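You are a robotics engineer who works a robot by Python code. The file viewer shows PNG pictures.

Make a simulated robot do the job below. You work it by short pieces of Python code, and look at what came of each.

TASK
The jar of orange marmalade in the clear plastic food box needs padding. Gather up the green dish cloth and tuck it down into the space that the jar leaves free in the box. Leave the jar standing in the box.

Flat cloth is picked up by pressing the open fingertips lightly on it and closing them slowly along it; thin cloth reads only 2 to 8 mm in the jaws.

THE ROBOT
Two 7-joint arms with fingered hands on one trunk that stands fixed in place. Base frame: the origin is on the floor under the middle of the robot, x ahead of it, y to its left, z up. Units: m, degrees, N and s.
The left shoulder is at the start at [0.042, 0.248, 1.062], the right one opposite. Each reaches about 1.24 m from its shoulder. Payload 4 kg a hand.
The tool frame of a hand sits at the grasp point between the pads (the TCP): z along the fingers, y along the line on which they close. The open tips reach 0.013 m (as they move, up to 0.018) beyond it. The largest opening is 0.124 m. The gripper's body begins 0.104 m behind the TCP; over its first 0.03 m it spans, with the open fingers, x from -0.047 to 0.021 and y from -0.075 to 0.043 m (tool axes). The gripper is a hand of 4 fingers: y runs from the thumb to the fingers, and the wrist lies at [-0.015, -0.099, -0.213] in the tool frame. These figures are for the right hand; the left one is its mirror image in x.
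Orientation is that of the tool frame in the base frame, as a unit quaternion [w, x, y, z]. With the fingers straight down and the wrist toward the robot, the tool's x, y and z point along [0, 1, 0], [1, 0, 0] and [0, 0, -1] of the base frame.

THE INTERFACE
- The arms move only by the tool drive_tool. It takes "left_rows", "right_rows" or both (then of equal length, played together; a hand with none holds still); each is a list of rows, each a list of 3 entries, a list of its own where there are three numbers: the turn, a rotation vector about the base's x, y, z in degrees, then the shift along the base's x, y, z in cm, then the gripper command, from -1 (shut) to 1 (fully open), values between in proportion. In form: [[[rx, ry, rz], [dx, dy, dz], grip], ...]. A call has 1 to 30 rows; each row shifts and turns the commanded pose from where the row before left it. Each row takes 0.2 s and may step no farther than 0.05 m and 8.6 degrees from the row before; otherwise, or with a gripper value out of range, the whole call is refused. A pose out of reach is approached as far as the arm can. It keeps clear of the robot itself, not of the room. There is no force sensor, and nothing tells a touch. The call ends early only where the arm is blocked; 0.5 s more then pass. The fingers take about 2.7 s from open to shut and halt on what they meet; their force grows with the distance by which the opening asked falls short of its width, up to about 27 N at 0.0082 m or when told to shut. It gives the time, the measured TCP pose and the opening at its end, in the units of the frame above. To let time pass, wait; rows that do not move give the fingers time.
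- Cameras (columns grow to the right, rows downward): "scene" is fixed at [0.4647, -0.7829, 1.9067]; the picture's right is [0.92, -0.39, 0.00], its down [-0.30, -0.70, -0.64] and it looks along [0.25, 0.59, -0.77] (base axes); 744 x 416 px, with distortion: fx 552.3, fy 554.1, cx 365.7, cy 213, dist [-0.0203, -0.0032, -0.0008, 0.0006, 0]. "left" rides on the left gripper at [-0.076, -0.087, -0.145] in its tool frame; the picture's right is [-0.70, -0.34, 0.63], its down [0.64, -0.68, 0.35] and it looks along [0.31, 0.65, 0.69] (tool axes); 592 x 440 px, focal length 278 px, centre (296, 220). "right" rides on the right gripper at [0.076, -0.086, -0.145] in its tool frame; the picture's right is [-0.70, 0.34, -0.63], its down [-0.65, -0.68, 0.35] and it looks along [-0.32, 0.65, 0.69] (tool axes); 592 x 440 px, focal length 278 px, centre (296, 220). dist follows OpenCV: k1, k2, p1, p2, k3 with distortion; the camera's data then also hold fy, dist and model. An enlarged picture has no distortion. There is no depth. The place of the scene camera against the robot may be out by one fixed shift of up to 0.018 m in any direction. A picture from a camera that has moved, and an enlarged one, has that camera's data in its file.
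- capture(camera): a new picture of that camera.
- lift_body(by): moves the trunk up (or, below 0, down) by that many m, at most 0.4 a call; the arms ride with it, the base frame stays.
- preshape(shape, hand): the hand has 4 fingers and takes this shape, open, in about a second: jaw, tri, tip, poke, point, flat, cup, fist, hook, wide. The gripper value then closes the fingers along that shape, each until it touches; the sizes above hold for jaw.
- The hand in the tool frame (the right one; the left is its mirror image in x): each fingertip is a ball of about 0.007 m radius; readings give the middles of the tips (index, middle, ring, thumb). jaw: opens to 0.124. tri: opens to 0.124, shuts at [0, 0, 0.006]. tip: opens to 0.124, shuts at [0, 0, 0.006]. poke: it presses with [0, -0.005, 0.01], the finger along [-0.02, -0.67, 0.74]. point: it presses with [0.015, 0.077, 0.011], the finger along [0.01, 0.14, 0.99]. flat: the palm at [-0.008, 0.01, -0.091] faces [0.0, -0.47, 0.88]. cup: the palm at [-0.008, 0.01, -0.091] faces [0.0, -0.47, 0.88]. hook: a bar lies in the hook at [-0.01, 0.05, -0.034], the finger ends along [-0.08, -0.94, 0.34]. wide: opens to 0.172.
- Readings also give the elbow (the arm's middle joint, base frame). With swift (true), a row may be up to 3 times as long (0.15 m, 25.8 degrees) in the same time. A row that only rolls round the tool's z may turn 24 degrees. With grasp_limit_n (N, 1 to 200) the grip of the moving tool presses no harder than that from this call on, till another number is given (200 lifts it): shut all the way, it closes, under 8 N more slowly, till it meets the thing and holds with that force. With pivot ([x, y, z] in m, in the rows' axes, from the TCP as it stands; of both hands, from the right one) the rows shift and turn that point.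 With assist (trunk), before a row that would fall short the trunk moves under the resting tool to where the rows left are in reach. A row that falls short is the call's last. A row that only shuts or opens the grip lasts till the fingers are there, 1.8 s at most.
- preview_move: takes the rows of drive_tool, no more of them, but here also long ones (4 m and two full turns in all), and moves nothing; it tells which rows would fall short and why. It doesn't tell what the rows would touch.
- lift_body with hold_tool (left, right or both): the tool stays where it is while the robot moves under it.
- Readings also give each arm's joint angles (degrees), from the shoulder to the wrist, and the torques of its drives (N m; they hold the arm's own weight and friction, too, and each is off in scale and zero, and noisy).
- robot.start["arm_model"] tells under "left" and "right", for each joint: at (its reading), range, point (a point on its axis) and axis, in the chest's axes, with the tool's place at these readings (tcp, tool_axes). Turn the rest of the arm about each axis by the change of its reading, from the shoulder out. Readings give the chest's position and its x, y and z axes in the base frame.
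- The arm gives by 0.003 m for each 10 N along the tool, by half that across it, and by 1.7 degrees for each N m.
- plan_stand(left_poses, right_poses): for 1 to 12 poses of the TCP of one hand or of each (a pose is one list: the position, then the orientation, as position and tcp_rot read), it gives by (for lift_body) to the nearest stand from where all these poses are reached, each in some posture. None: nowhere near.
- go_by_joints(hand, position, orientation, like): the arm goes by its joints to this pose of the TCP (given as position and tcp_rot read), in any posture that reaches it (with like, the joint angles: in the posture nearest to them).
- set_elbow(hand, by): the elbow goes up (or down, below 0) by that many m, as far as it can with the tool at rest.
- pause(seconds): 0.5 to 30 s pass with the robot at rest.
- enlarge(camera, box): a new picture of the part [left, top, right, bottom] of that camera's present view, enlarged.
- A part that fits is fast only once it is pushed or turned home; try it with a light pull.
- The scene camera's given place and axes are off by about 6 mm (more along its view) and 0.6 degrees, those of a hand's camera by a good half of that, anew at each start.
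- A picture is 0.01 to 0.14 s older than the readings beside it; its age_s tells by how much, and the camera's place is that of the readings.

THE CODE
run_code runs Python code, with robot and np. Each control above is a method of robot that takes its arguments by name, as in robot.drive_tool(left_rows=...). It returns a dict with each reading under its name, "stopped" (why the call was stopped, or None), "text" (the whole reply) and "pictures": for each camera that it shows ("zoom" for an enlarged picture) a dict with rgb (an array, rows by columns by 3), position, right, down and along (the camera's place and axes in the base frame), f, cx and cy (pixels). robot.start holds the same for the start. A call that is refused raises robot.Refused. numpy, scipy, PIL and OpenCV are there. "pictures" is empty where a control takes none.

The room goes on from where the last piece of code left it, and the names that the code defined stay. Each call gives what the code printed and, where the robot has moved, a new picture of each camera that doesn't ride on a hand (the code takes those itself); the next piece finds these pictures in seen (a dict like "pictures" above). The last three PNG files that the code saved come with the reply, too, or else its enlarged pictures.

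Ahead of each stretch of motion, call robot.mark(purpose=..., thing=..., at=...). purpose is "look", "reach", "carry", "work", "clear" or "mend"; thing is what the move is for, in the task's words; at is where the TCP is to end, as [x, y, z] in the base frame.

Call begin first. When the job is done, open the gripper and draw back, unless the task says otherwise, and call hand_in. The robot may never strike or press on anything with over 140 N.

Request:
begin()

```text
The code runs in /workdir/runs/start0.
t: 0.0
left_position: [0.6699, 0.181, 1.1316]
left_tcp_rot: [-0.001, 0.707, 0.707, 0.0]
left_width: 0.1238
left_shape: jaw
left_fingertips: [[-0.0077, 0.0698, 0.0053], [0.0093, 0.0687, 0.0059], [0.0259, 0.0702, 0.0001], [-0.0003, -0.0686, 0.001]]
left_joint angles: [91.6, 37.9, -43.8, 115.0, 63.1, -115.5, 56.8]
left_joint torques: [38.43, 1.19, 13.17, -0.74, -0.87, 0.88, -0.27]
left_elbow: [0.4689, 0.5465, 1.0351]
right_position: [0.5436, -0.3996, 1.1521]
right_tcp_rot: [-0.001, 0.706, 0.708, -0.001]
right_width: 0.1238
right_shape: jaw
right_fingertips: [[0.0076, 0.069, 0.0045], [-0.009, 0.0686, 0.0044], [-0.0262, 0.0699, -0.0006], [0.0002, -0.0691, 0.001]]
right_joint angles: [80.0, 61.9, -21.6, 125.0, 78.7, -115.4, 45.8]
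right_joint torques: [28.83, 8.38, 11.41, -0.5, -0.3, 0.56, -0.24]
right_elbow: [0.2939, -0.7005, 1.0133]
trunk travel left (down, up): [-0.225, 0.253]
chest position: [0.0077, -0.0013, 1.0649]
chest axes: [[0.9875, 0.0, -0.1579], [0.0002, 1.0, 0.0014], [0.1579, -0.0014, 0.9875]]
at 0 s; pictures: scene
```

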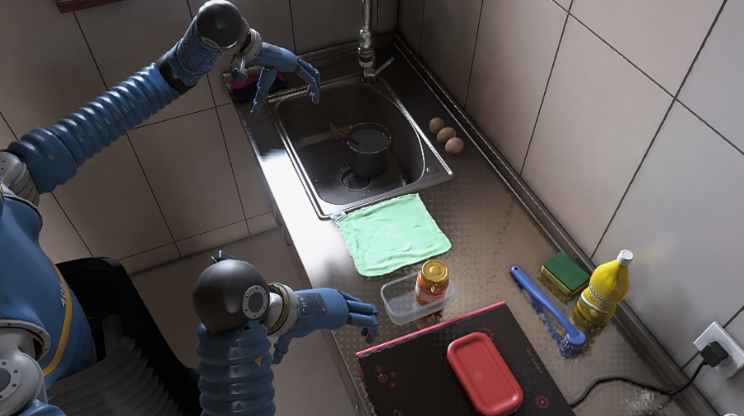

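```python
from PIL import Image
import json
def sv(p,name,s=1):
    im=Image.fromarray(p['rgb'])
    if s!=1: im=im.resize((int(im.width*s),int(im.height*s)),Image.LANCZOS)
    im.save(name)
def cam(p): return {k:(np.round(v,4).tolist() if not isinstance(v,str) else v) for k,v in p.items() if k!='rgb'}
print(robot.start.keys())
S0=robot.start['pictures']['scene']
print(cam(S0))
z=robot.enlarge(camera='scene',box=[315,180,485,340]); Z0=z['pictures']['zoom']; print(cam(Z0), Z0['rgb'].shape)
sv(Z0,'z0.png')
R0=robot.capture(camera='right')['pictures']['right']; print(cam(R0)); sv(R0,'r0.png',1.5)
L0=robot.capture(camera='left')['pictures']['left']; print(cam(L0)); sv(L0,'l0.png',1.5)
print(robot.start['arm_model'])
```

```text
dict_keys(['stopped', 'text', 't', 'left_position', 'left_tcp_rot', 'left_width', 'left_shape', 'left_fingertips', 'left_joint angles', 'left_joint torques', 'left_elbow', 'right_position', 'right_tcp_rot', 'right_width', 'right_shape', 'right_fingertips', 'right_joint angles', 'right_joint torques', 'right_elbow', 'trunk travel left (down, up)', 'chest position', 'chest axes', 'pictures', 'arm_model'])
{'position': [0.4647, -0.7829, 1.9067], 'right': [0.9195, -0.3932, 0.0], 'down': [-0.3012, -0.7044, -0.6428], 'along': [0.2527, 0.591, -0.7661], 'f': 552.3, 'cx': 365.7, 'cy': 213.0, 'fy': 554.1, 'dist': [-0.0203, -0.0032, -0.0008, 0.0006, 0.0], 'model': 'radial', 'age_s': 0.076}
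{'position': [0.4647, -0.7829, 1.9067], 'right': [0.9195, -0.3932, 0.0], 'down': [-0.3012, -0.7044, -0.6428], 'along': [0.2527, 0.591, -0.7661], 'f': 1440.6, 'cx': 282.3, 'cy': 85.8, 'age_s': 0.076} (417, 744, 3)
{'position': [0.4563, -0.3231, 1.2967], 'right': [0.3369, -0.6974, 0.6326], 'down': [-0.6824, -0.6438, -0.3462], 'along': [0.6486, -0.315, -0.6929], 'f': 277.6, 'cx': 296.0, 'cy': 220.0, 'age_s': 0.089}
{'position': [0.5845, 0.1047, 1.276], 'right': [-0.3376, -0.6957, -0.6341], 'down': [-0.6813, 0.6454, -0.3455], 'along': [0.6496, 0.3153, -0.6919], 'f': 277.6, 'cx': 296.0, 'cy': 220.0, 'age_s': 0.077}
{'left': {'at': [91.57, 37.9, -43.79, 115.02, 63.07, -115.52, 56.77], 'range': [[-66.0, 170.0], [-23.0, 147.0], [-147.0, 147.0], [2.0, 144.0], [-164.0, 164.0], [-115.0, 115.0], [-172.0, 172.0]], 'point': [[0.0345, 0.1642, 0.0012], [0.0345, 0.2495, 0.001], [0.1575, 0.3453, 0.0049], [0.4594, 0.5489, 0.0408], [0.4963, 0.4451, 0.1538], [0.5061, 0.199, 0.3681], [0.5459, 0.199, 0.3301]], 'axis': [[-0.0002, -1.0, 0.0014], [-0.0324, 0.0014, 0.9995], [-0.7888, -0.6141, -0.0247], [0.4654, -0.5707, -0.6765], [-0.03, 0.7538, -0.6565], [-0.5779, -0.549, -0.6039], [-0.7231, 0.0013, 0.6908]], 'slides': [False, False, False, False, False, False, False], 'tcp': [0.6384, 0.1837, 0.1737], 'tool_axes': [[0.0002, 1.0, -0.0017], [0.9868, 0.0001, 0.1617], [0.1617, -0.0017, -0.9868]]}, 'right': {'at': [79.99, 61.89, -21.59, 125.0, 78.73, -115.44, 45.82], 'range': [[-66.0, 170.0], [-23.0, 147.0], [-147.0, 147.0], [2.0, 144.0], [-164.0, 164.0], [-115.0, 115.0], [-172.0, 172.0]], 'point': [[0.0344, -0.1613, 0.0016], [0.0344, -0.2466, 0.0017], [0.1068, -0.3842, -0.0105], [0.2932, -0.699, -0.0076], [0.3363, -0.6221, 0.1234], [0.3769, -0.4102, 0.3684], [0.4166, -0.4103, 0.3304]], 'axis': [[-0.0002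, -1.0, 0.0014], [-0.1689, -0.0013, -0.9856], [0.4642, -0.8822, -0.0784], [-0.7463, -0.4373, 0.5019], [0.1245, 0.649, 0.7506], [0.4955, -0.6961, 0.5196], [0.7228, -0.0014, -0.691]], 'slides': [False, False, False, False, False, False, False], 'tcp': [0.5091, -0.3956, 0.174], 'tool_axes': [[0.0002, 1.0, -0.0018], [0.9869, 0.0001, 0.1614], [0.1614, -0.0019, -0.9869]]}}
at 0 s; pictures: z0.png, r0.png, l0.png
```

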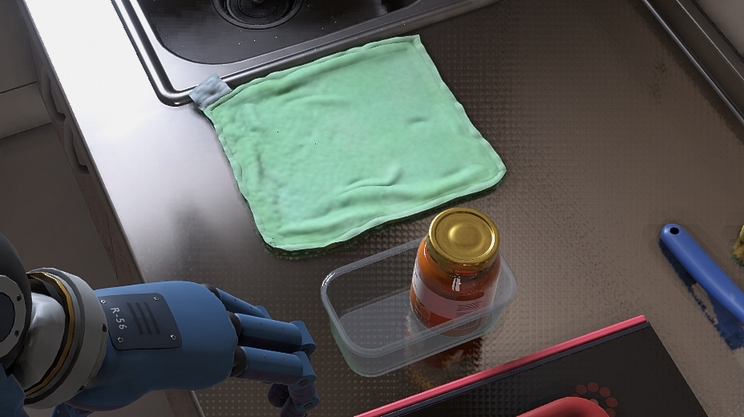

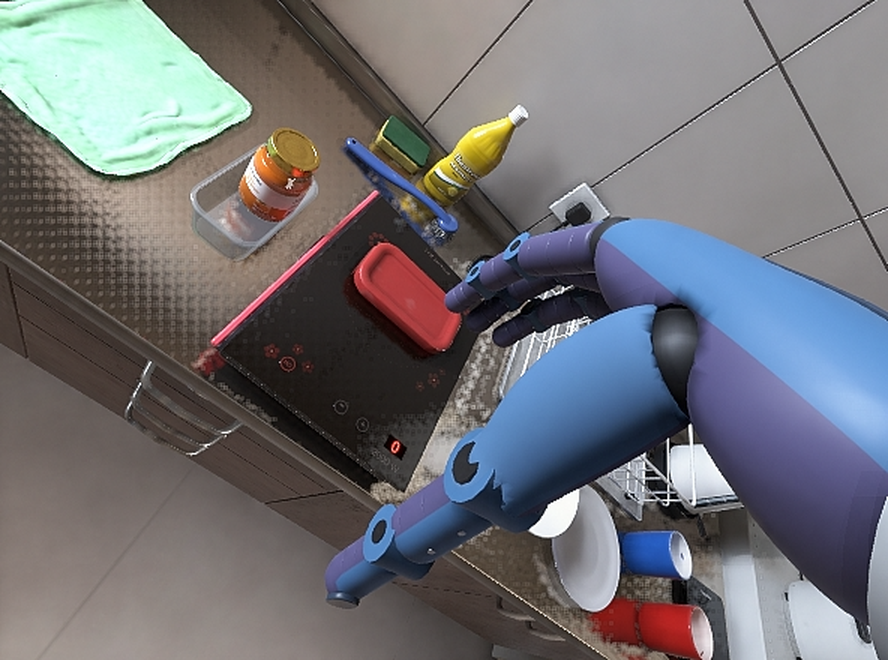

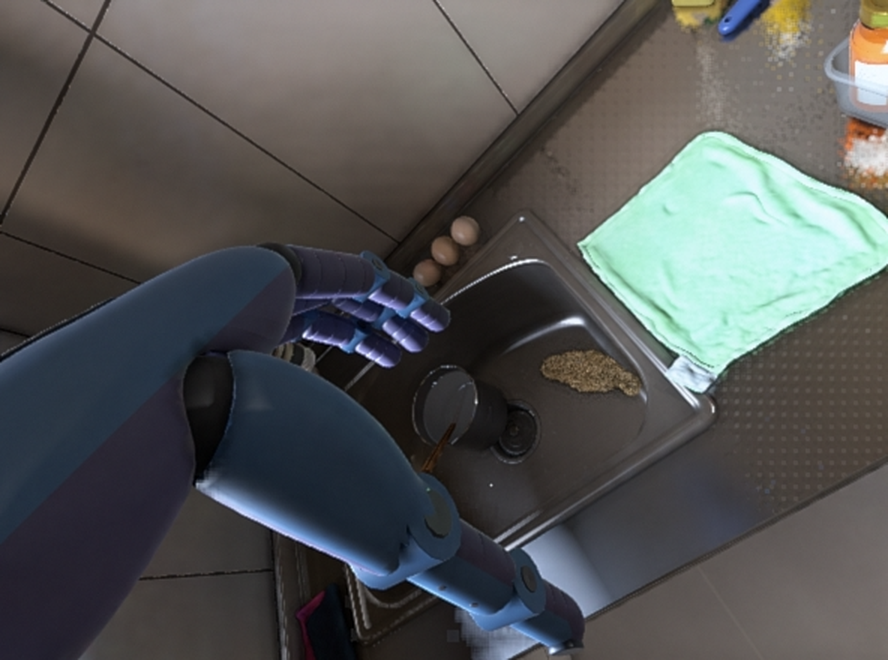

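```python
Z1=robot.enlarge(camera='scene',box=[372,250,462,332])['pictures']['zoom']; print(cam(Z1),Z1['rgb'].shape); sv(Z1,'z1.png',1.5)
RZ=robot.enlarge(camera='right',box=[110,70,230,185])['pictures']['zoom']; print(cam(RZ),RZ['rgb'].shape); sv(RZ,'rz.png',1.5)
LZ=robot.enlarge(camera='left',box=[372,0,592,280])['pictures']['zoom']; print(cam(LZ),LZ['rgb'].shape); sv(LZ,'lz.png',1.5)
```

```text
{'position': [0.4647, -0.7829, 1.9067], 'right': [0.9195, -0.3932, 0.0], 'down': [-0.3012, -0.7044, -0.6428], 'along': [0.2527, 0.591, -0.7661], 'f': 2808.5, 'cx': 110.6, 'cy': -187.7, 'age_s': 0.076} (417, 744, 3)
{'position': [0.4563, -0.3231, 1.2967], 'right': [0.3369, -0.6974, 0.6326], 'down': [-0.6824, -0.6438, -0.3462], 'along': [0.6486, -0.315, -0.6929], 'f': 1062.3, 'cx': 778.1, 'cy': 573.9, 'age_s': 0.089} (440, 592, 3)
{'position': [0.5845, 0.1047, 1.276], 'right': [-0.3376, -0.6957, -0.6341], 'down': [-0.6813, 0.6454, -0.3455], 'along': [0.6496, 0.3153, -0.6919], 'f': 436.3, 'cx': 126.9, 'cy': 345.7, 'age_s': 0.077} (440, 592, 3)
at 0 s; pictures: z1.png, rz.png, lz.png
```

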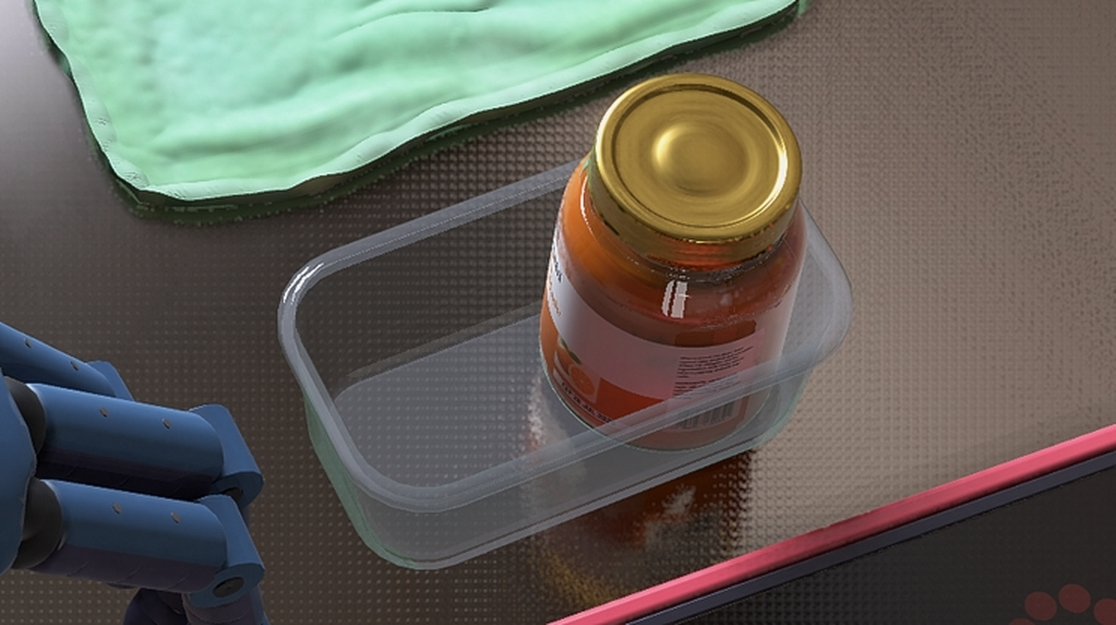

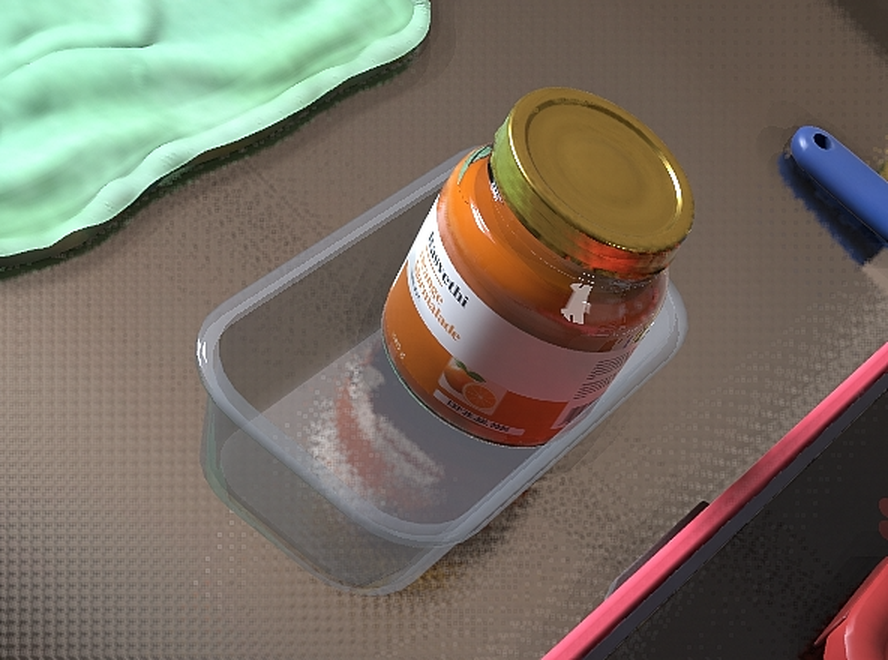

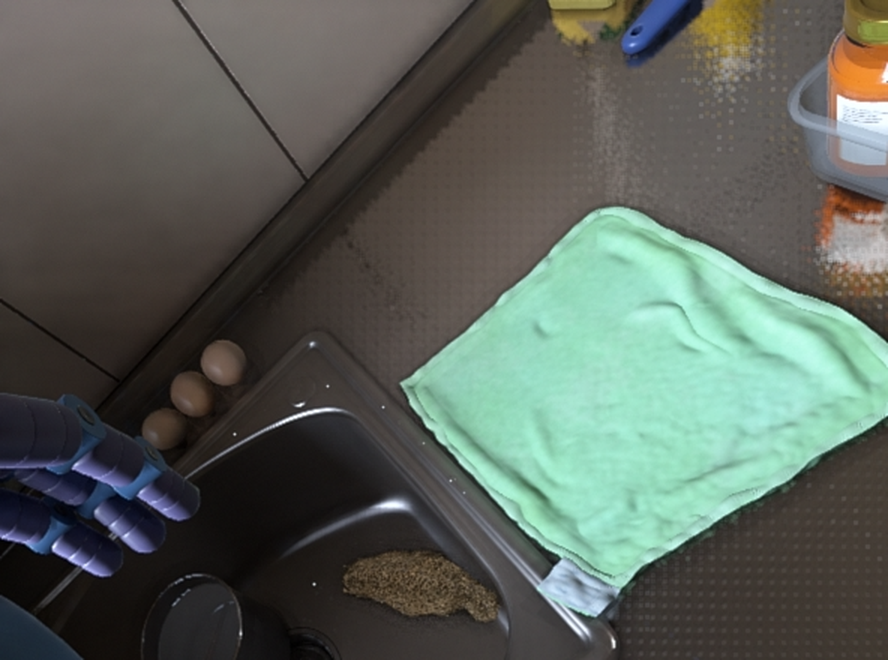

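```python
import cv2
def ray(p,u,v,s=1):
    u=(u+0.5)/s-0.5; v=(v+0.5)/s-0.5
    fy=p.get('fy',p['f'])
    if 'dist' in p:
        K=np.array([[p['f'],0,p['cx']],[0,fy,p['cy']],[0,0,1]])
        x,y=cv2.undistortPoints(np.array([[[u,v]]],float),K,np.array(p['dist']))[0,0]
    else:
        x=(u-p['cx'])/p['f']; y=(v-p['cy'])/fy
    d=x*np.array(p['right'])+y*np.array(p['down'])+np.array(p['along'])
    return np.array(p['position']),d/np.linalg.norm(d)
def tri(*rs):
    A=np.zeros((3,3));b=np.zeros(3)
    for o,d in rs:
        M=np.eye(3)-np.outer(d,d);A+=M;b+=M@o
    X=np.linalg.solve(A,b)
    return X.round(4),[round(float(np.linalg.norm(np.cross(X-o,d))),4) for o,d in rs]
def onz(r,z):
    o,d=r; return (o+d*(z-o[2])/d[2]).round(4)
def proj(p,X,s=1):
    X=np.atleast_2d(X)-np.array(p['position'])
    x=X@np.array(p['right']);y=X@np.array(p['down']);z=X@np.array(p['along'])
    x=x/z;y=y/z
    if 'dist' in p:
        k=p['dist'];r2=x*x+y*y;f=1+k[0]*r2+k[1]*r2*r2
        x,y=x*f+2*k[2]*x*y+k[3]*(r2+2*x*x),y*f+k[2]*(r2+2*y*y)+2*k[3]*x*y
    u=x*p['f']+p['cx'];v=y*p.get('fy',p['f'])+p['cy']
    return np.stack([(u+.5)*s-.5,(v+.5)*s-.5],-1)
print('lid',tri(ray(Z1,698,157,1.5),ray(RZ,600,170,1.5)))
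print('brush',tri(ray(Z0,674,231),ray(RZ,822,141,1.5),ray(LZ,634,34,1.5)))
print('brush RL',tri(ray(RZ,822,141,1.5),ray(LZ,634,34,1.5)))
print('corner',tri(ray(Z0,418,36),ray(LZ,401,384,1.5)))
print('corner2',tri(ray(Z0,505,172),ray(RZ,428,15,1.5),ray(LZ,612,208,1.5)))
print('tag',tri(ray(Z0,215,74),ray(LZ,537,589,1.5)))
RZ2=robot.enlarge(camera='right',box=[0,0,190,140])['pictures']['zoom']; sv(RZ2,'rz2.png',1.5)
LZ2=robot.enlarge(camera='left',box=[420,60,592,200])['pictures']['zoom']; sv(LZ2,'lz2.png',1.5)
Z2=robot.enlarge(camera='scene',box=[325,188,460,282])['pictures']['zoom']; sv(Z2,'z2.png',1.5)
```

```text
lid (array([ 0.8711, -0.2183,  0.9077]), [0.0031, 0.0031])
brush (array([ 1.0861, -0.2359,  0.8123]), [0.0029, 0.0051, 0.0041])
brush RL (array([ 1.0784, -0.2328,  0.8186]), [0.0033, 0.0033])
corner (array([0.9861, 0.0811, 0.7932]), [0.0021, 0.0021])
corner2 (array([ 0.9731, -0.115 ,  0.8074]), [0.0062, 0.0052, 0.0084])
tag (array([0.7691, 0.1126, 0.7966]), [0.0051, 0.0051])
at 0 s; pictures: rz2.png, lz2.png, z2.png
```

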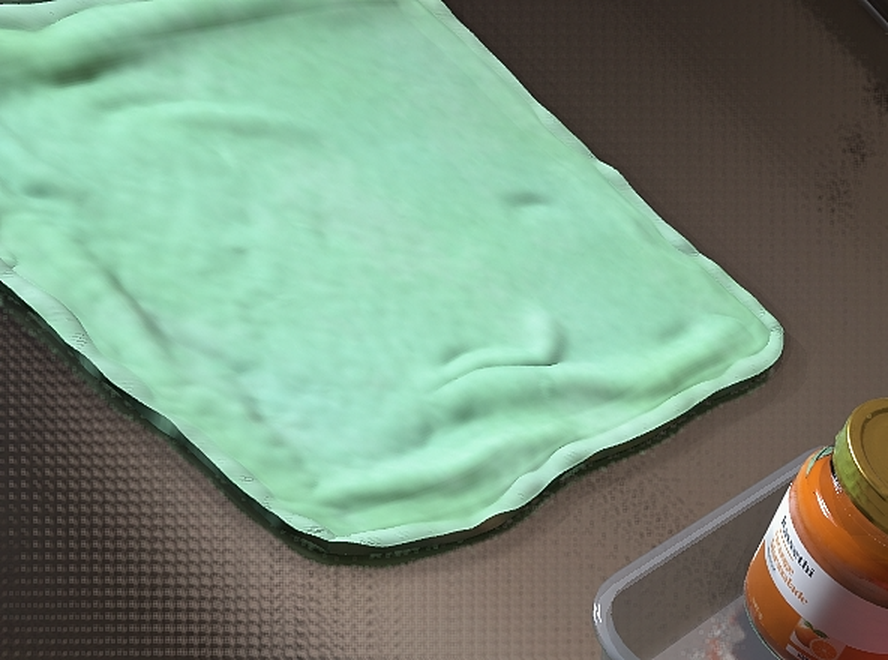

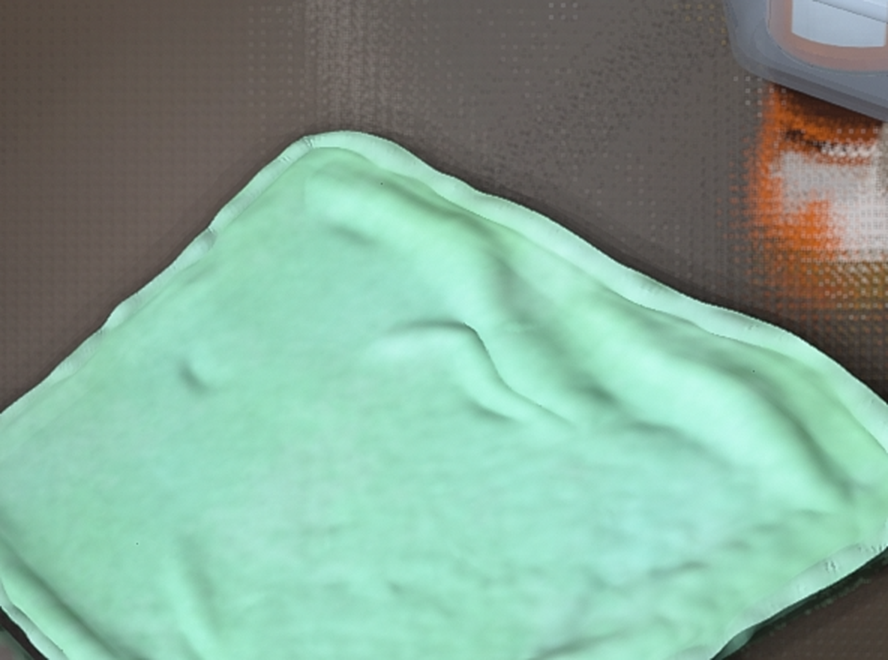

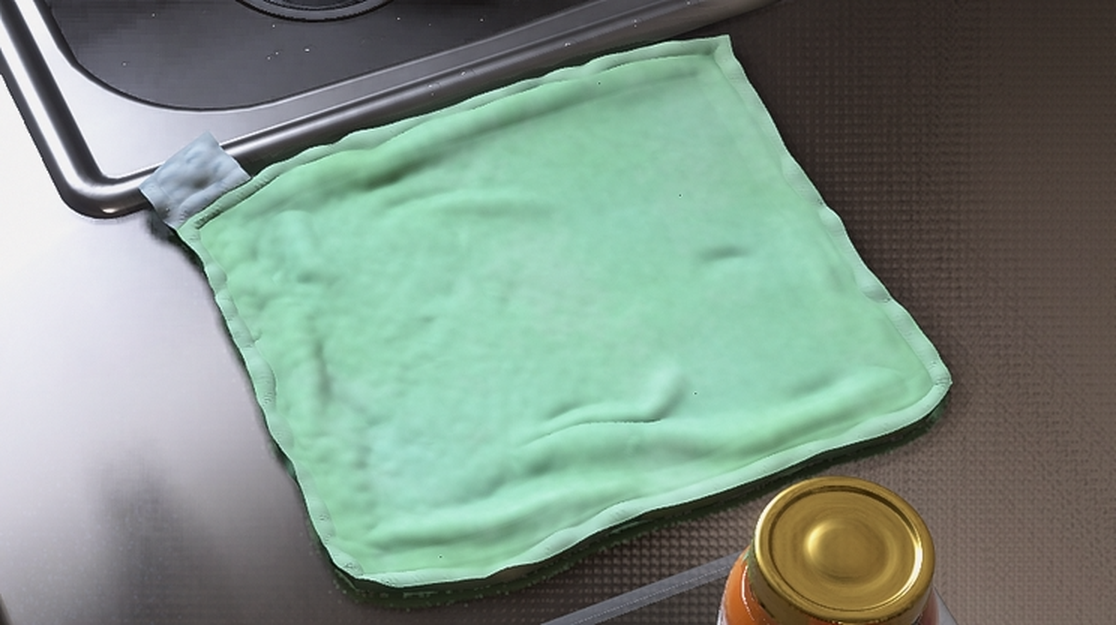

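```python
for nm,a,b,c in [('dimple',(522,199),(192,377),(722,253)),('crease',(556,362),(470,325),(660,418)),('edge bump',(606,167),(113,315),(830,212)),('edge2',(688,253),(212,232),(882,298))]:
    r,l,s=ray(RZ2,*a,1.5),ray(LZ2,*b,1.5),ray(Z2,*c,1.5)
    print(nm,tri(r,l),tri(r,l,s),tri(r,s),tri(l,s))
from scipy.optimize import least_squares
# rim outer outline
rimZ=[(279,320),(290,278),(320,256),(420,217),(560,165),(812,225),(848,285),(850,325),(820,365),(700,415),(560,472),(470,508),(420,514),(370,497),(330,445),(295,375)]
rimR=[(197,350),(208,315),(240,290),(350,220),(460,152),(680,300),(688,330),(670,362),(580,442),(500,515),(455,543),(410,545),(370,530),(280,465),(215,400)]
for z in [0.84,0.85,0.86]:
    a=np.array([onz(ray(Z1,*p,1.5),z) for p in rimZ]);b=np.array([onz(ray(RZ,*p,1.5),z) for p in rimR])
    print(z,a.min(0),a.max(0),b.min(0),b.max(0))
def sd(P,cx,cy,th,a,b,r):
    c,s=np.cos(th),np.sin(th);d=P[:,:2]-[cx,cy];q=np.abs(np.stack([d@[c,s],d@[-s,c]],1))-[a-r,b-r]
    return np.linalg.norm(np.maximum(q,0),axis=1)+np.minimum(q.max(1),0)-r
for z in [0.84,0.85,0.86]:
  for P,pts in[(Z1,rimZ),(RZ,rimR)]:
    A=np.array([onz(ray(P,*p,1.5),z) for p in pts])
    f=least_squares(lambda x:sd(A,*x),[0.83,-0.22,0,0.09,0.05,0.02]);print(z,f.x.round(4),np.abs(f.fun).max().round(4))
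for p in [(729,37),(950,385),(355,580),(178,232),(140,188),(208,132)]: print(onz(ray(Z2,*p,1.5),0.803))
for p in [(401,384),(612,208),(622,585),(888,385)]: print(onz(ray(LZ,*p,1.5),0.803))
for p in [(780,335),(330,540)]: print(onz(ray(RZ2,*p,1.5),0.803))
```

```text
dimple (array([ 0.922 , -0.018 ,  0.8097]), [0.0034, 0.0034]) (array([ 0.9301, -0.0186,  0.8015]), [0.0055, 0.0052, 0.0046]) (array([ 0.9367, -0.0139,  0.7965]), [0.004, 0.004]) (array([ 0.9322, -0.0201,  0.7955]), [0.0034, 0.0034])
crease (array([ 0.8635, -0.0807,  0.8127]), [0.0048, 0.0048]) (array([ 0.8714, -0.0821,  0.8046]), [0.0056, 0.0074, 0.0054]) (array([ 0.8801, -0.0765,  0.7974]), [0.0035, 0.0035]) (array([ 0.8725, -0.0839,  0.7988]), [0.0054, 0.0054])
edge bump (array([ 0.9688, -0.0188,  0.8124]), [0.0034, 0.0034]) (array([ 0.9769, -0.0194,  0.8049]), [0.0053, 0.0048, 0.004]) (array([ 0.9818, -0.0162,  0.8022]), [0.0038, 0.0038]) (array([ 0.9789, -0.0207,  0.7992]), [0.0028, 0.0028])
edge2 (array([ 0.9661, -0.0633,  0.8126]), [0.0028, 0.0028]) (array([ 0.975 , -0.0644,  0.8045]), [0.0053, 0.0048, 0.0043]) (array([ 0.9823, -0.0593,  0.7984]), [0.0037, 0.0037]) (array([ 0.9769, -0.0664,  0.7997]), [0.0031, 0.0031])
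0.84 [ 0.7524 -0.2647  0.84  ] [ 0.9168 -0.1696  0.84  ] [ 0.7566 -0.2626  0.84  ] [ 0.9258 -0.1662  0.84  ]
0.85 [ 0.7497 -0.2696  0.85  ] [ 0.9126 -0.1754  0.85  ] [ 0.75   -0.2639  0.85  ] [ 0.9155 -0.1696  0.85  ]
0.86 [ 0.747  -0.2744  0.86  ] [ 0.9084 -0.1811  0.86  ] [ 0.7434 -0.2652  0.86  ] [ 0.9052 -0.173   0.86  ]
0.84 [ 0.8347 -0.2168  0.0115  0.0821  0.0471  0.0277] 0.0009
0.84 [ 0.8444 -0.2145  0.0031  0.0873  0.0481  0.0318] 0.0006
0.85 [ 0.8313 -0.2221  0.0114  0.0813  0.0467  0.0275] 0.0009
0.85 [ 0.8359 -0.2168  0.0035  0.0854  0.047   0.031 ] 0.0006
0.86 [ 0.8278 -0.2274  0.0112  0.0806  0.0463  0.0272] 0.0009
0.86 [ 0.8274 -0.2192  0.0037  0.0835  0.046   0.0305] 0.0006
[0.9851 0.0755 0.803 ]
[ 0.9825 -0.1129  0.803 ]
[ 0.745  -0.1056  0.803 ]
[0.7445 0.0685 0.803 ]
[0.7389 0.0949 0.803 ]
[0.7737 0.1112 0.803 ]
[0.9754 0.081  0.803 ]
[ 0.9664 -0.1172  0.803 ]
[0.7325 0.0725 0.803 ]
[ 0.741  -0.0988  0.803 ]
[ 0.9835 -0.1055  0.803 ]
[ 0.7462 -0.0967  0.803 ]
at 0 s; pictures: none, as the robot has not moved
```

```python
from scipy.spatial.transform import Rotation as Rot, Slerp
from scipy.interpolate import CubicSpline, PchipInterpolator
def q2R(q): return Rot.from_quat([q[1],q[2],q[3],q[0]])
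def R2q(R): x,y,z,w=R.as_quat(); return [w,x,y,z]
DOWN=Rot.from_matrix(np.array([[0,1,0],[1,0,0],[0,0,-1]]).T)
def ori(yaw=0,tx=0,ty=0):
    # yaw about base z, then lean about base x and y
    return Rot.from_rotvec(np.radians([tx,ty,0]))*Rot.from_euler('z',yaw,degrees=True)*DOWN
CMD={h:dict(p=np.array(robot.start[h+'_position']),R=q2R(robot.start[h+'_tcp_rot']),g=1.0) for h in['left','right']}
def g_of(w): return float(np.clip(w/0.124*2-1,-1,1))
def mkrows(h,pts,R=None,g=None,n=None,v=0.035,ease=True):
    c=CMD[h];P=np.vstack([c['p']]+[np.array(p,float) for p in pts])
    R=c['R'] if R is None else R; g=c['g'] if g is None else g
    L=np.r_[0,np.cumsum(np.linalg.norm(np.diff(P,axis=0),axis=1)+1e-9)]
    rv=(R*c['R'].inv()).as_rotvec()
    k=1.4 if ease else 1
    if n is None: n=int(max(np.ceil(k*L[-1]/v),np.ceil(k*np.degrees(np.linalg.norm(rv))/7.5),2))
    t=np.linspace(0,1,n+1); s=0.3*t+0.7*(3*t*t-2*t**3) if ease else t
    Q=PchipInterpolator(L/L[-1],P)(s)
    rows=[[np.degrees(rv*(s[i+1]-s[i])).tolist(),((Q[i+1]-Q[i])*100).tolist(),float(c['g']+(g-c['g'])*s[i+1])] for i in range(n)]
    return rows,dict(p=P[-1].copy(),R=R,g=g)
LAST=None
def show(r,h='right'):
    R=q2R(r[h+'_tcp_rot'])
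    print(h,'t',r['t'],'stopped',r['stopped'],'pos',r[h+'_position'],'cmd',CMD[h]['p'].round(4),'rot err',np.degrees((R*CMD[h]['R'].inv()).as_rotvec()).round(1),'w',r[h+'_width'])
    print('  tips',r[h+'_fingertips']);print('  q',r[h+'_joint angles'],'tau',r[h+'_joint torques'],'elbow',r[h+'_elbow'])
def go(h,pts,R=None,g=None,n=None,v=0.035,ease=True,**kw):
    global LAST
    rows,new=mkrows(h,pts,R,g,n,v,ease)
    r=robot.drive_tool(**{h+'_rows':rows},**kw);CMD[h]=new;LAST=r;show(r,h);return r
def pre(h,pts,R=None,g=None,n=None,v=0.035):
    rows,new=mkrows(h,pts,R,g,n,v);print(robot.preview_move(**{h+'_rows':rows})['text'])
pre('right',[[0.72,-0.2,1.03],[0.86,-0.02,0.88],[0.86,-0.02,0.815]],ori(0))
for yaw in [0,45,90,-45,-90]:
    print(yaw);pre('right',[[0.72,-0.2,1.03],[0.797,-0.218,0.83]],ori(yaw))
```

```text
every row is in reach
right fingertips at the last pose, as now bent (base frame): [[0.927, -0.01, 0.811], [0.927, -0.027, 0.811], [0.928, -0.044, 0.816], [0.789, -0.018, 0.815]]
0
every row is in reach
right fingertips at the last pose, as now bent (base frame): [[0.865, -0.208, 0.826], [0.864, -0.225, 0.826], [0.865, -0.242, 0.831], [0.727, -0.216, 0.83]]
45
every row is in reach
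right fingertips at the last pose, as now bent (base frame): [[0.839, -0.161, 0.826], [0.851, -0.174, 0.826], [0.863, -0.185, 0.831], [0.747, -0.264, 0.83]]
90
every row is in reach
right fingertips at the last pose, as now bent (base frame): [[0.788, -0.147, 0.826], [0.805, -0.147, 0.826], [0.822, -0.146, 0.831], [0.795, -0.285, 0.83]]
-45
every row is in reach
right fingertips at the last pose, as now bent (base frame): [[0.85, -0.259, 0.826], [0.838, -0.271, 0.826], [0.826, -0.284, 0.831], [0.747, -0.167, 0.83]]
-90
every row is in reach
right fingertips at the last pose, as now bent (base frame): [[0.803, -0.285, 0.826], [0.786, -0.285, 0.826], [0.769, -0.286, 0.831], [0.796, -0.147, 0.83]]
at 0 s; pictures: scene
```

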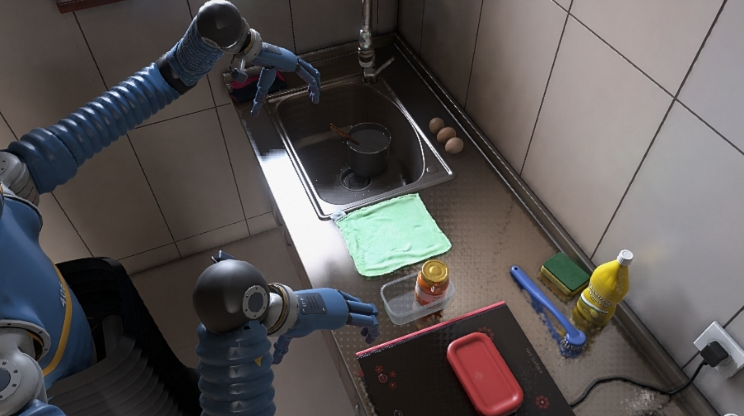

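```python
robot.mark(purpose='reach',thing='green dish cloth',at=[0.86,-0.018,0.815])
r=go('right',[[0.74,-0.17,1.0]],ori(0),g=g_of(0.10))
R1=robot.capture(camera='right')['pictures']['right']; sv(R1,'r1.png',1.5); r1=r
def zbox(camn,P,pts,pad=10):
    uv=proj(P,np.array(pts));H,W=P['rgb'].shape[:2]
    b=[max(0,uv[:,0].min()-pad),max(0,uv[:,1].min()-pad),min(W,uv[:,0].max()+pad),min(H,uv[:,1].max()+pad)]
    return robot.enlarge(camera=camn,box=[int(x) for x in b])['pictures']['zoom']
BOXP=[[x,y,z] for x in(0.75,0.92) for y in(-0.27,-0.17) for z in(0.8,0.88)]
CLP=[[x,y,0.8] for x in(0.78,0.98) for y in(-0.11,0.05)]
R1b=zbox('right',R1,BOXP); sv(R1b,'r1b.png',1.5)
R1c=zbox('right',R1,CLP); sv(R1c,'r1c.png',1.5)
```

```text
right t 4.0 stopped None pos [0.7388, -0.168, 1.001] cmd [ 0.74 -0.17  1.  ] rot err [0.  0.2 0.2] w 0.1007
  tips [[0.0082, 0.0572, 0.0045], [-0.0086, 0.0574, 0.0046], [-0.0257, 0.0574, 0.0005], [-0.0001, -0.0581, 0.004]]
  q [86.5, 41.0, -55.2, 112.8, 56.3, -100.7, 57.2] tau [46.49, 3.27, 16.68, 2.69, -0.52, 0.32, -0.29] elbow [0.4486, -0.5651, 0.9946]
at 4 s; pictures: scene, r1.png, r1b.png, r1c.png
```

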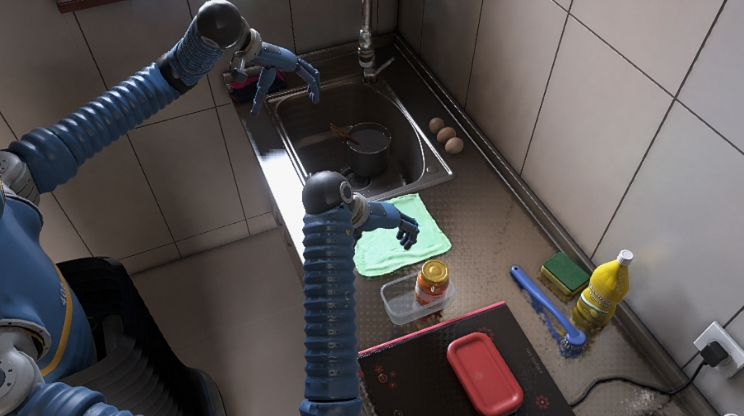

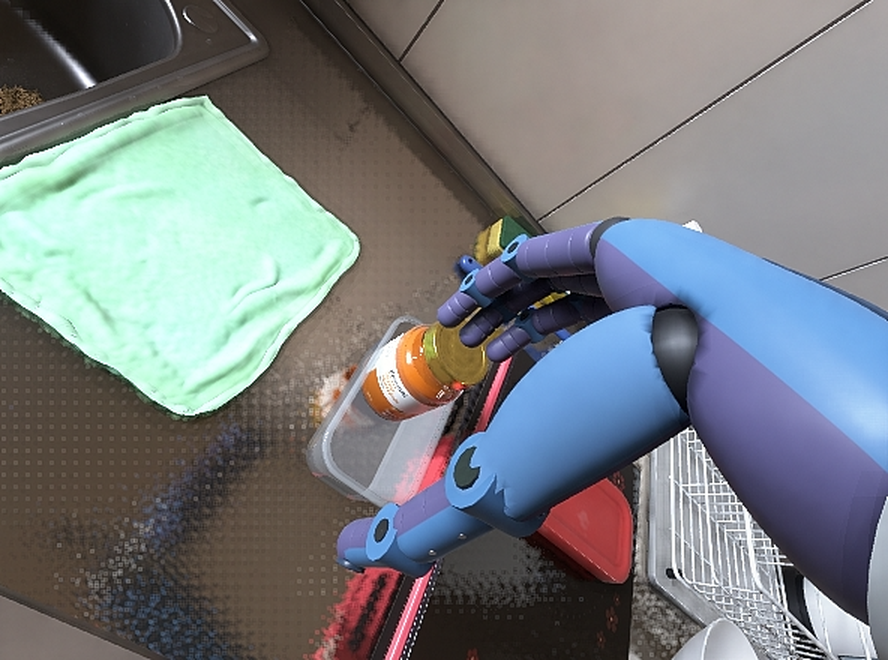

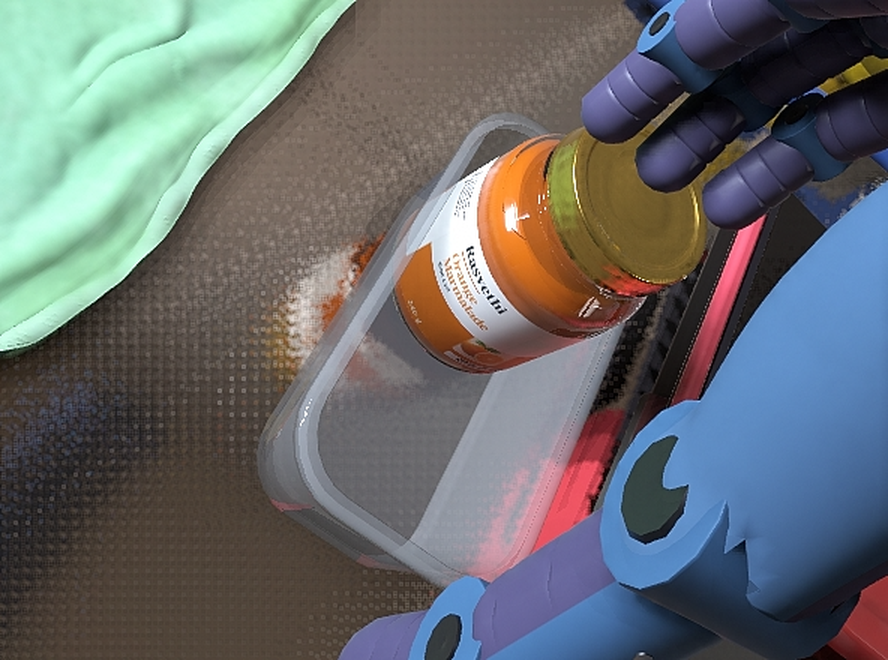

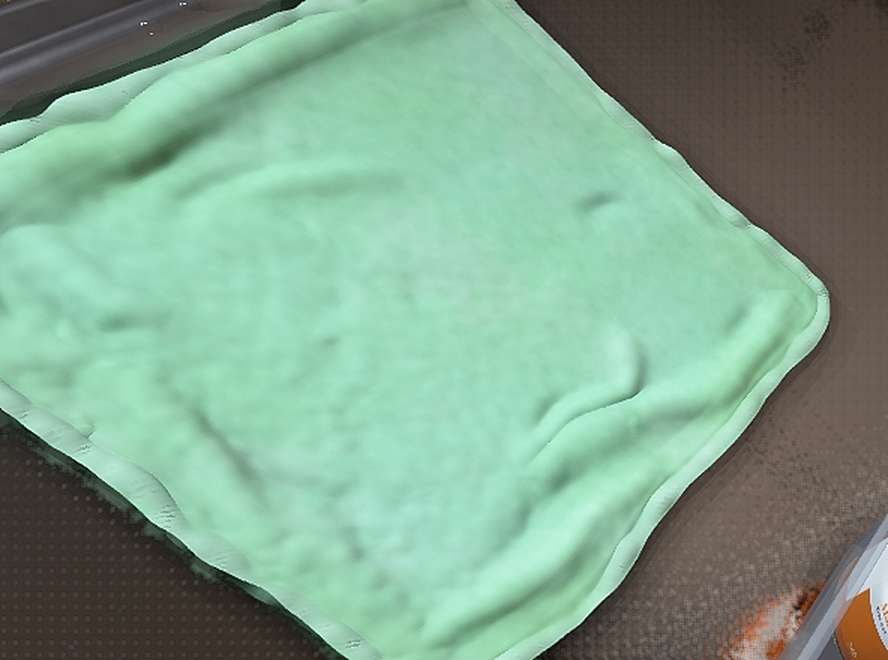

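```python
for nm,a,b in [('dimple',(522,199),(597,202)),('crease',(556,362),(636,392)),('bump',(606,167),(665,143))]:
    print(nm,tri(ray(RZ2,*a,1.5),ray(R1c,*b,1.5)))
r=go('right',[[0.825,-0.055,0.93],[0.858,-0.018,0.86]],ori(0),g=g_of(0.085))
R2=robot.capture(camera='right')['pictures']['right']; sv(R2,'r2.png',1.5); r2=r
R2c=zbox('right',R2,[[0.92,-0.018,0.805],[0.98,0.08,0.805],[0.98,-0.06,0.805],[0.86,-0.08,0.805]],15); sv(R2c,'r2c.png',1.5)
Z3=robot.enlarge(camera='scene',box=[325,170,465,282])['pictures']['zoom']; sv(Z3,'z3.png',1.5)
```

```text
dimple (array([ 0.9266, -0.0177,  0.8102]), [0.0003, 0.0003])
crease (array([ 0.8708, -0.0789,  0.8099]), [0.0009, 0.0009])
bump (array([ 0.979 , -0.0151,  0.8077]), [0.0002, 0.0002])
right t 7.0 stopped None pos [0.8553, -0.016, 0.8611] cmd [ 0.858 -0.018  0.86 ] rot err [0.  0.2 0.2] w 0.0845
  tips [[0.008, 0.0489, 0.0044], [-0.0094, 0.0493, 0.0054], [-0.0258, 0.0511, -0.0004], [-0.0004, -0.0498, 0.0035]]
  q [82.6, 23.8, -65.5, 93.0, 42.7, -89.4, 58.5] tau [52.84, 2.01, 17.6, 4.01, -0.66, 0.36, -0.23] elbow [0.5173, -0.4266, 0.9413]
at 7 s; pictures: scene, r2.png, r2c.png, z3.png
```

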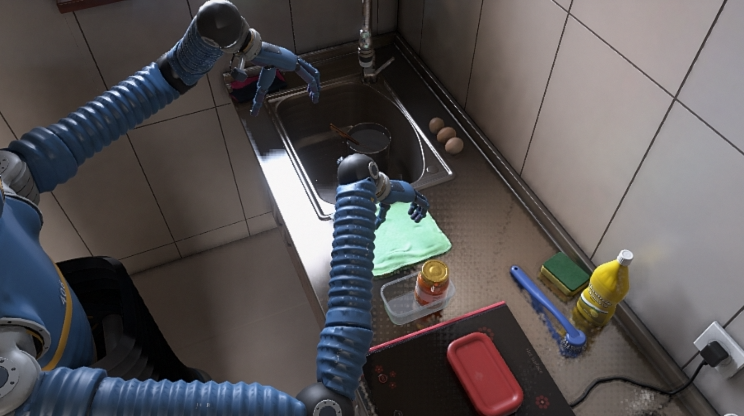

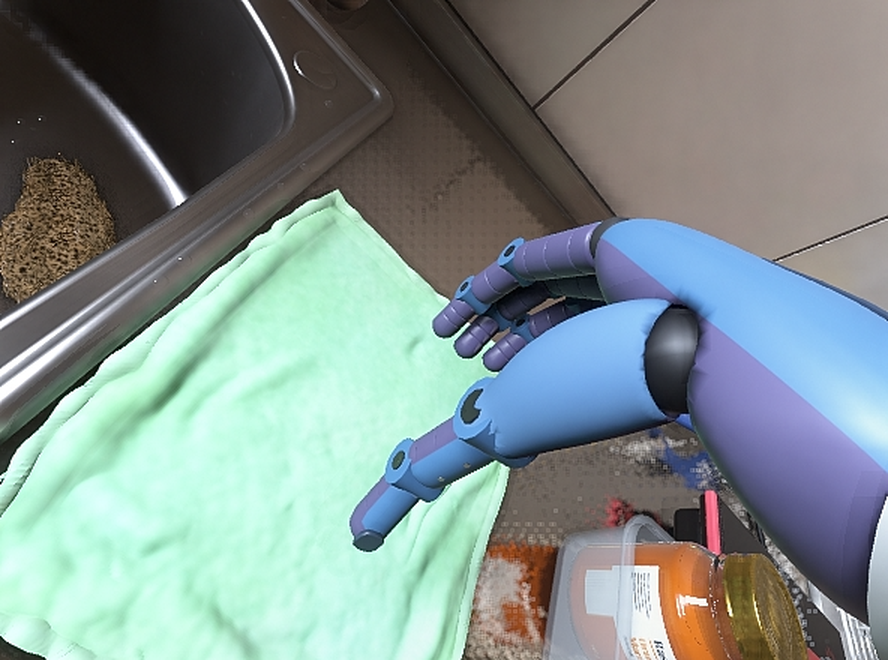

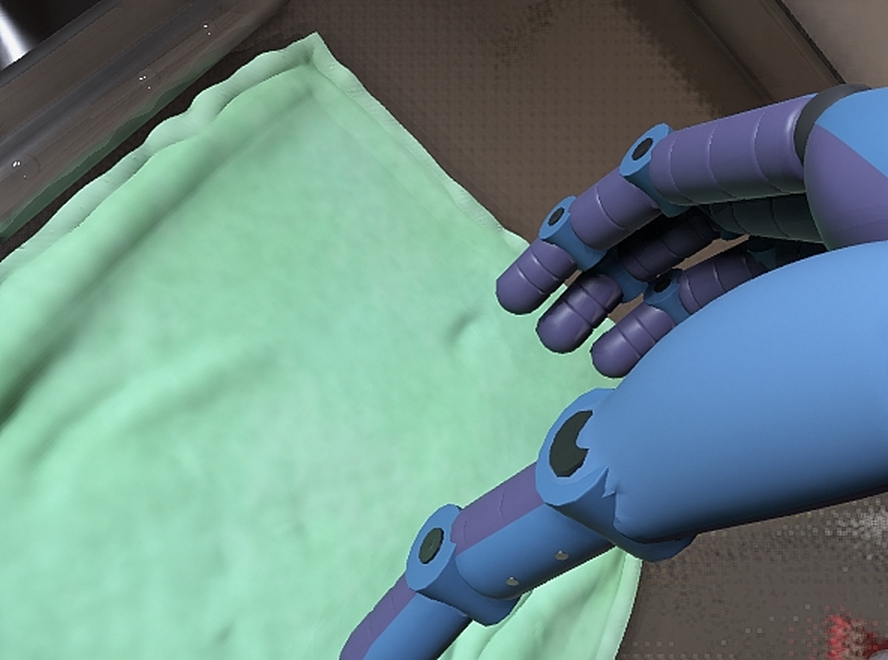

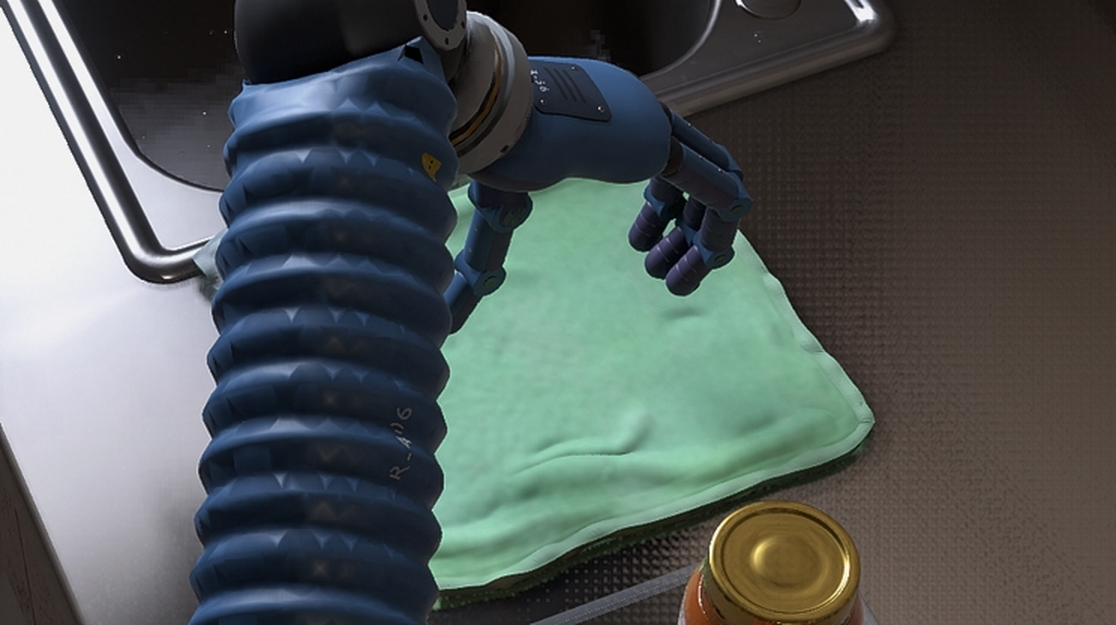

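```python
def tipsW(r,h='right'): return q2R(r[h+'_tcp_rot']).apply(np.array(r[h+'_fingertips']))+np.array(r[h+'_position'])
print(proj(R2c,tipsW(r2),1.5).round(0),proj(Z3,tipsW(r2),1.5).round(0),proj(R1b,tipsW(r1),1.5).round(0))
def corr(p,x):
    B=np.array([p['right'],p['down'],p['along']]).T
    B2=B@Rot.from_rotvec(x[3:]).as_matrix()
    q=dict(p);q['position']=np.array(p['position'])+B@x[:3];q['right'],q['down'],q['along']=B2.T;return q
OBS={'dimple':[(RZ2,'r',522,199,1.5),(R1c,'r',597,202,1.5),(R2c,'r',462,328,1.5),(Z2,'s',722,253,1.5),(LZ2,'l',192,377,1.5)],
'crease':[(RZ2,'r',556,362,1.5),(R1c,'r',636,392,1.5),(Z2,'s',660,418,1.5),(LZ2,'l',470,325,1.5)],
'bump':[(RZ2,'r',606,167,1.5),(R1c,'r',665,143,1.5),(R2c,'r',515,233,1.5),(Z2,'s',830,212,1.5),(LZ2,'l',113,315,1.5)],
'corner':[(R1,'r',207,96,1.5),(R2c,'r',316,32,1.5),(Z2,'s',729,37,1.5),(LZ,'l',401,384,1.5)],
'lid':[(Z1,'s',698,157,1.5),(RZ,'r',600,170,1.5),(R1b,'r',638,205,1.5)],
'brush':[(Z0,'s',674,231,1),(RZ,'r',822,141,1.5),(LZ,'l',634,34,1.5),(R1,'r',467,263,1.5)],
'spark':[(R1c,'r',183,4,1.5),(R2c,'r',208,29,1.5)],
'spark2':[(R1c,'r',144,25,1.5),(R2c,'r',143,78,1.5)]}
del OBS['spark'],OBS['spark2']
T2=tipsW(r2);T1=tipsW(r1)
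FIX=[(R2c,'r',519,292,1.5,T2[0]),(R2c,'r',561,331,1.5,T2[1]),(R2c,'r',612,356,1.5,T2[2]),(Z3,'s',643,238,1.5,T2[0]),(Z3,'s',659,265,1.5,T2[1]),(Z3,'s',682,281,1.5,T2[2]),(R1b,'r',611,114,1.5,T1[0]),(R1b,'r',665,163,1.5,T1[1]),(R1b,'r',730,200,1.5,T1[2])]
names=list(OBS)
def res(x):
    C={'r':x[:6],'s':x[6:12],'l':x[12:18]};out=[]
    for i,n in enumerate(names):
        X=x[18+3*i:21+3*i]
        for P,c,u,v,s in OBS[n]:
            o,d=ray(corr(P,C[c]),u,v,s);out+=list(np.cross(X-o,d)/0.001)
    for P,c,u,v,s,X in FIX:
        o,d=ray(corr(P,C[c]),u,v,s);out+=list(np.cross(X-o,d)/0.0012)
    out+=list(x[:3]/.003)+list(x[3:6]/.005)+list(x[6:9]/.01)+list(x[9:12]/.008)+list(x[12:15]/.003)+list(x[15:18]/.005)
    return np.array(out)
x0=np.r_[np.zeros(18),np.concatenate([tri(*[ray(P,u,v,s) for P,c,u,v,s in OBS[n]])[0] for n in names])]
f=least_squares(res,x0,x_scale=0.001);CC={'r':f.x[:6],'s':f.x[6:12],'l':f.x[12:18]}
print({k:v.round(4) for k,v in CC.items()},np.sqrt(np.mean(f.fun**2)))
cov=np.linalg.inv(f.jac.T@f.jac);sg=np.sqrt(np.diag(cov))
for i,n in enumerate(names):print(n,f.x[18+3*i:21+3*i].round(4),sg[18+3*i:21+3*i].round(4))
rimR1=[(470,135),(500,114),(535,122),(420,220),(350,318),(300,400),(293,440),(310,490),(370,545),(520,562),(570,460),(615,345)]
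def resb(x):
    o=[]
    for P,c,pts in[(Z1,'s',rimZ),(RZ,'r',rimR),(R1b,'r',rimR1)]:
        A=np.array([onz(ray(corr(P,CC[c]),*p,1.5),x[6]) for p in pts]);o+=list(sd(A,*x[:6]))
    return np.array(o)
fb=least_squares(resb,[0.83,-0.22,0,0.085,0.047,0.025,0.85],diff_step=None,x_scale=0.01,jac=lambda x:np.array([(resb(x+e*0.002)-resb(x-e*0.002))/0.004 for e in np.eye(7)]).T);print(fb.x.round(4),fb.fun.round(4))
```

```text
[[506. 312.]
 [548. 353.]
 [604. 378.]
 [360. 700.]] [[618. 233.]
 [636. 261.]
 [657. 278.]
 [422. 313.]] [[596. 134.]
 [650. 183.]
 [715. 226.]
 [366. 719.]]
{'r': array([-0.0035,  0.0052, -0.0015, -0.0004,  0.0016, -0.0026]), 's': array([-0.0117,  0.0012, -0.0068,  0.0023,  0.0001,  0.0002]), 'l': array([ 0.0008, -0.0028,  0.0036, -0.0001, -0.0015,  0.0036])} 0.588254514565668
dimple [ 0.9227 -0.0181  0.8049] [0.0011 0.0008 0.0014]
crease [ 0.8652 -0.0802  0.8059] [0.0012 0.0009 0.0017]
bump [ 0.9697 -0.0179  0.808 ] [0.0012 0.0008 0.0014]
corner [0.9752 0.0802 0.8063] [0.0016 0.001  0.0018]
lid [ 0.8566 -0.22    0.9144] [0.0014 0.0009 0.0016]
brush [ 1.0797 -0.2332  0.8112] [0.0019 0.0011 0.002 ]
[ 0.8198 -0.221   0.      0.0816  0.0459  0.0274  0.8576] [-0.0003  0.0008  0.      0.0005  0.0007 -0.0013 -0.001  -0.0006 -0.0001
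  0.0005  0.0013  0.0016  0.0014  0.0014  0.0007  0.0004 -0.0009 -0.0004
  0.0002  0.0004  0.0004  0.0006  0.0006 -0.0007 -0.0007 -0.0002 -0.0007
 -0.0004 -0.0005  0.0012 -0.0006 -0.001   0.0008  0.0016 -0.002   0.0005
  0.0005  0.0001 -0.0013 -0.0006 -0.0022  0.0002 -0.0006]
at 7 s; pictures: none, as the robot has not moved
```

```python
r=go('right',[[0.857,-0.017,0.8125]],n=6)
R3=robot.capture(camera='right')['pictures']['right']; sv(R3,'r3.png',1.5)
print(tipsW(r).round(4))
```

```text
right t 8.5 stopped None pos [0.8552, -0.0154, 0.8148] cmd [ 0.857  -0.017   0.8125] rot err [-0.1  0.1  0.2] w 0.0845
  tips [[0.008, 0.0489, 0.0044], [-0.0094, 0.0493, 0.0054], [-0.0258, 0.0511, -0.0004], [-0.0004, -0.0498, 0.0035]]
  q [80.1, 24.3, -67.1, 93.1, 40.4, -86.8, 59.7] tau [51.16, 2.4, 16.06, 4.89, -0.25, 0.26, -0.29] elbow [0.5092, -0.4309, 0.9186]
[[ 0.9041 -0.0073  0.8103]
 [ 0.9045 -0.0247  0.8093]
 [ 0.9064 -0.0411  0.8152]
 [ 0.8054 -0.0159  0.8114]]
at 9 s; pictures: scene, r3.png
```

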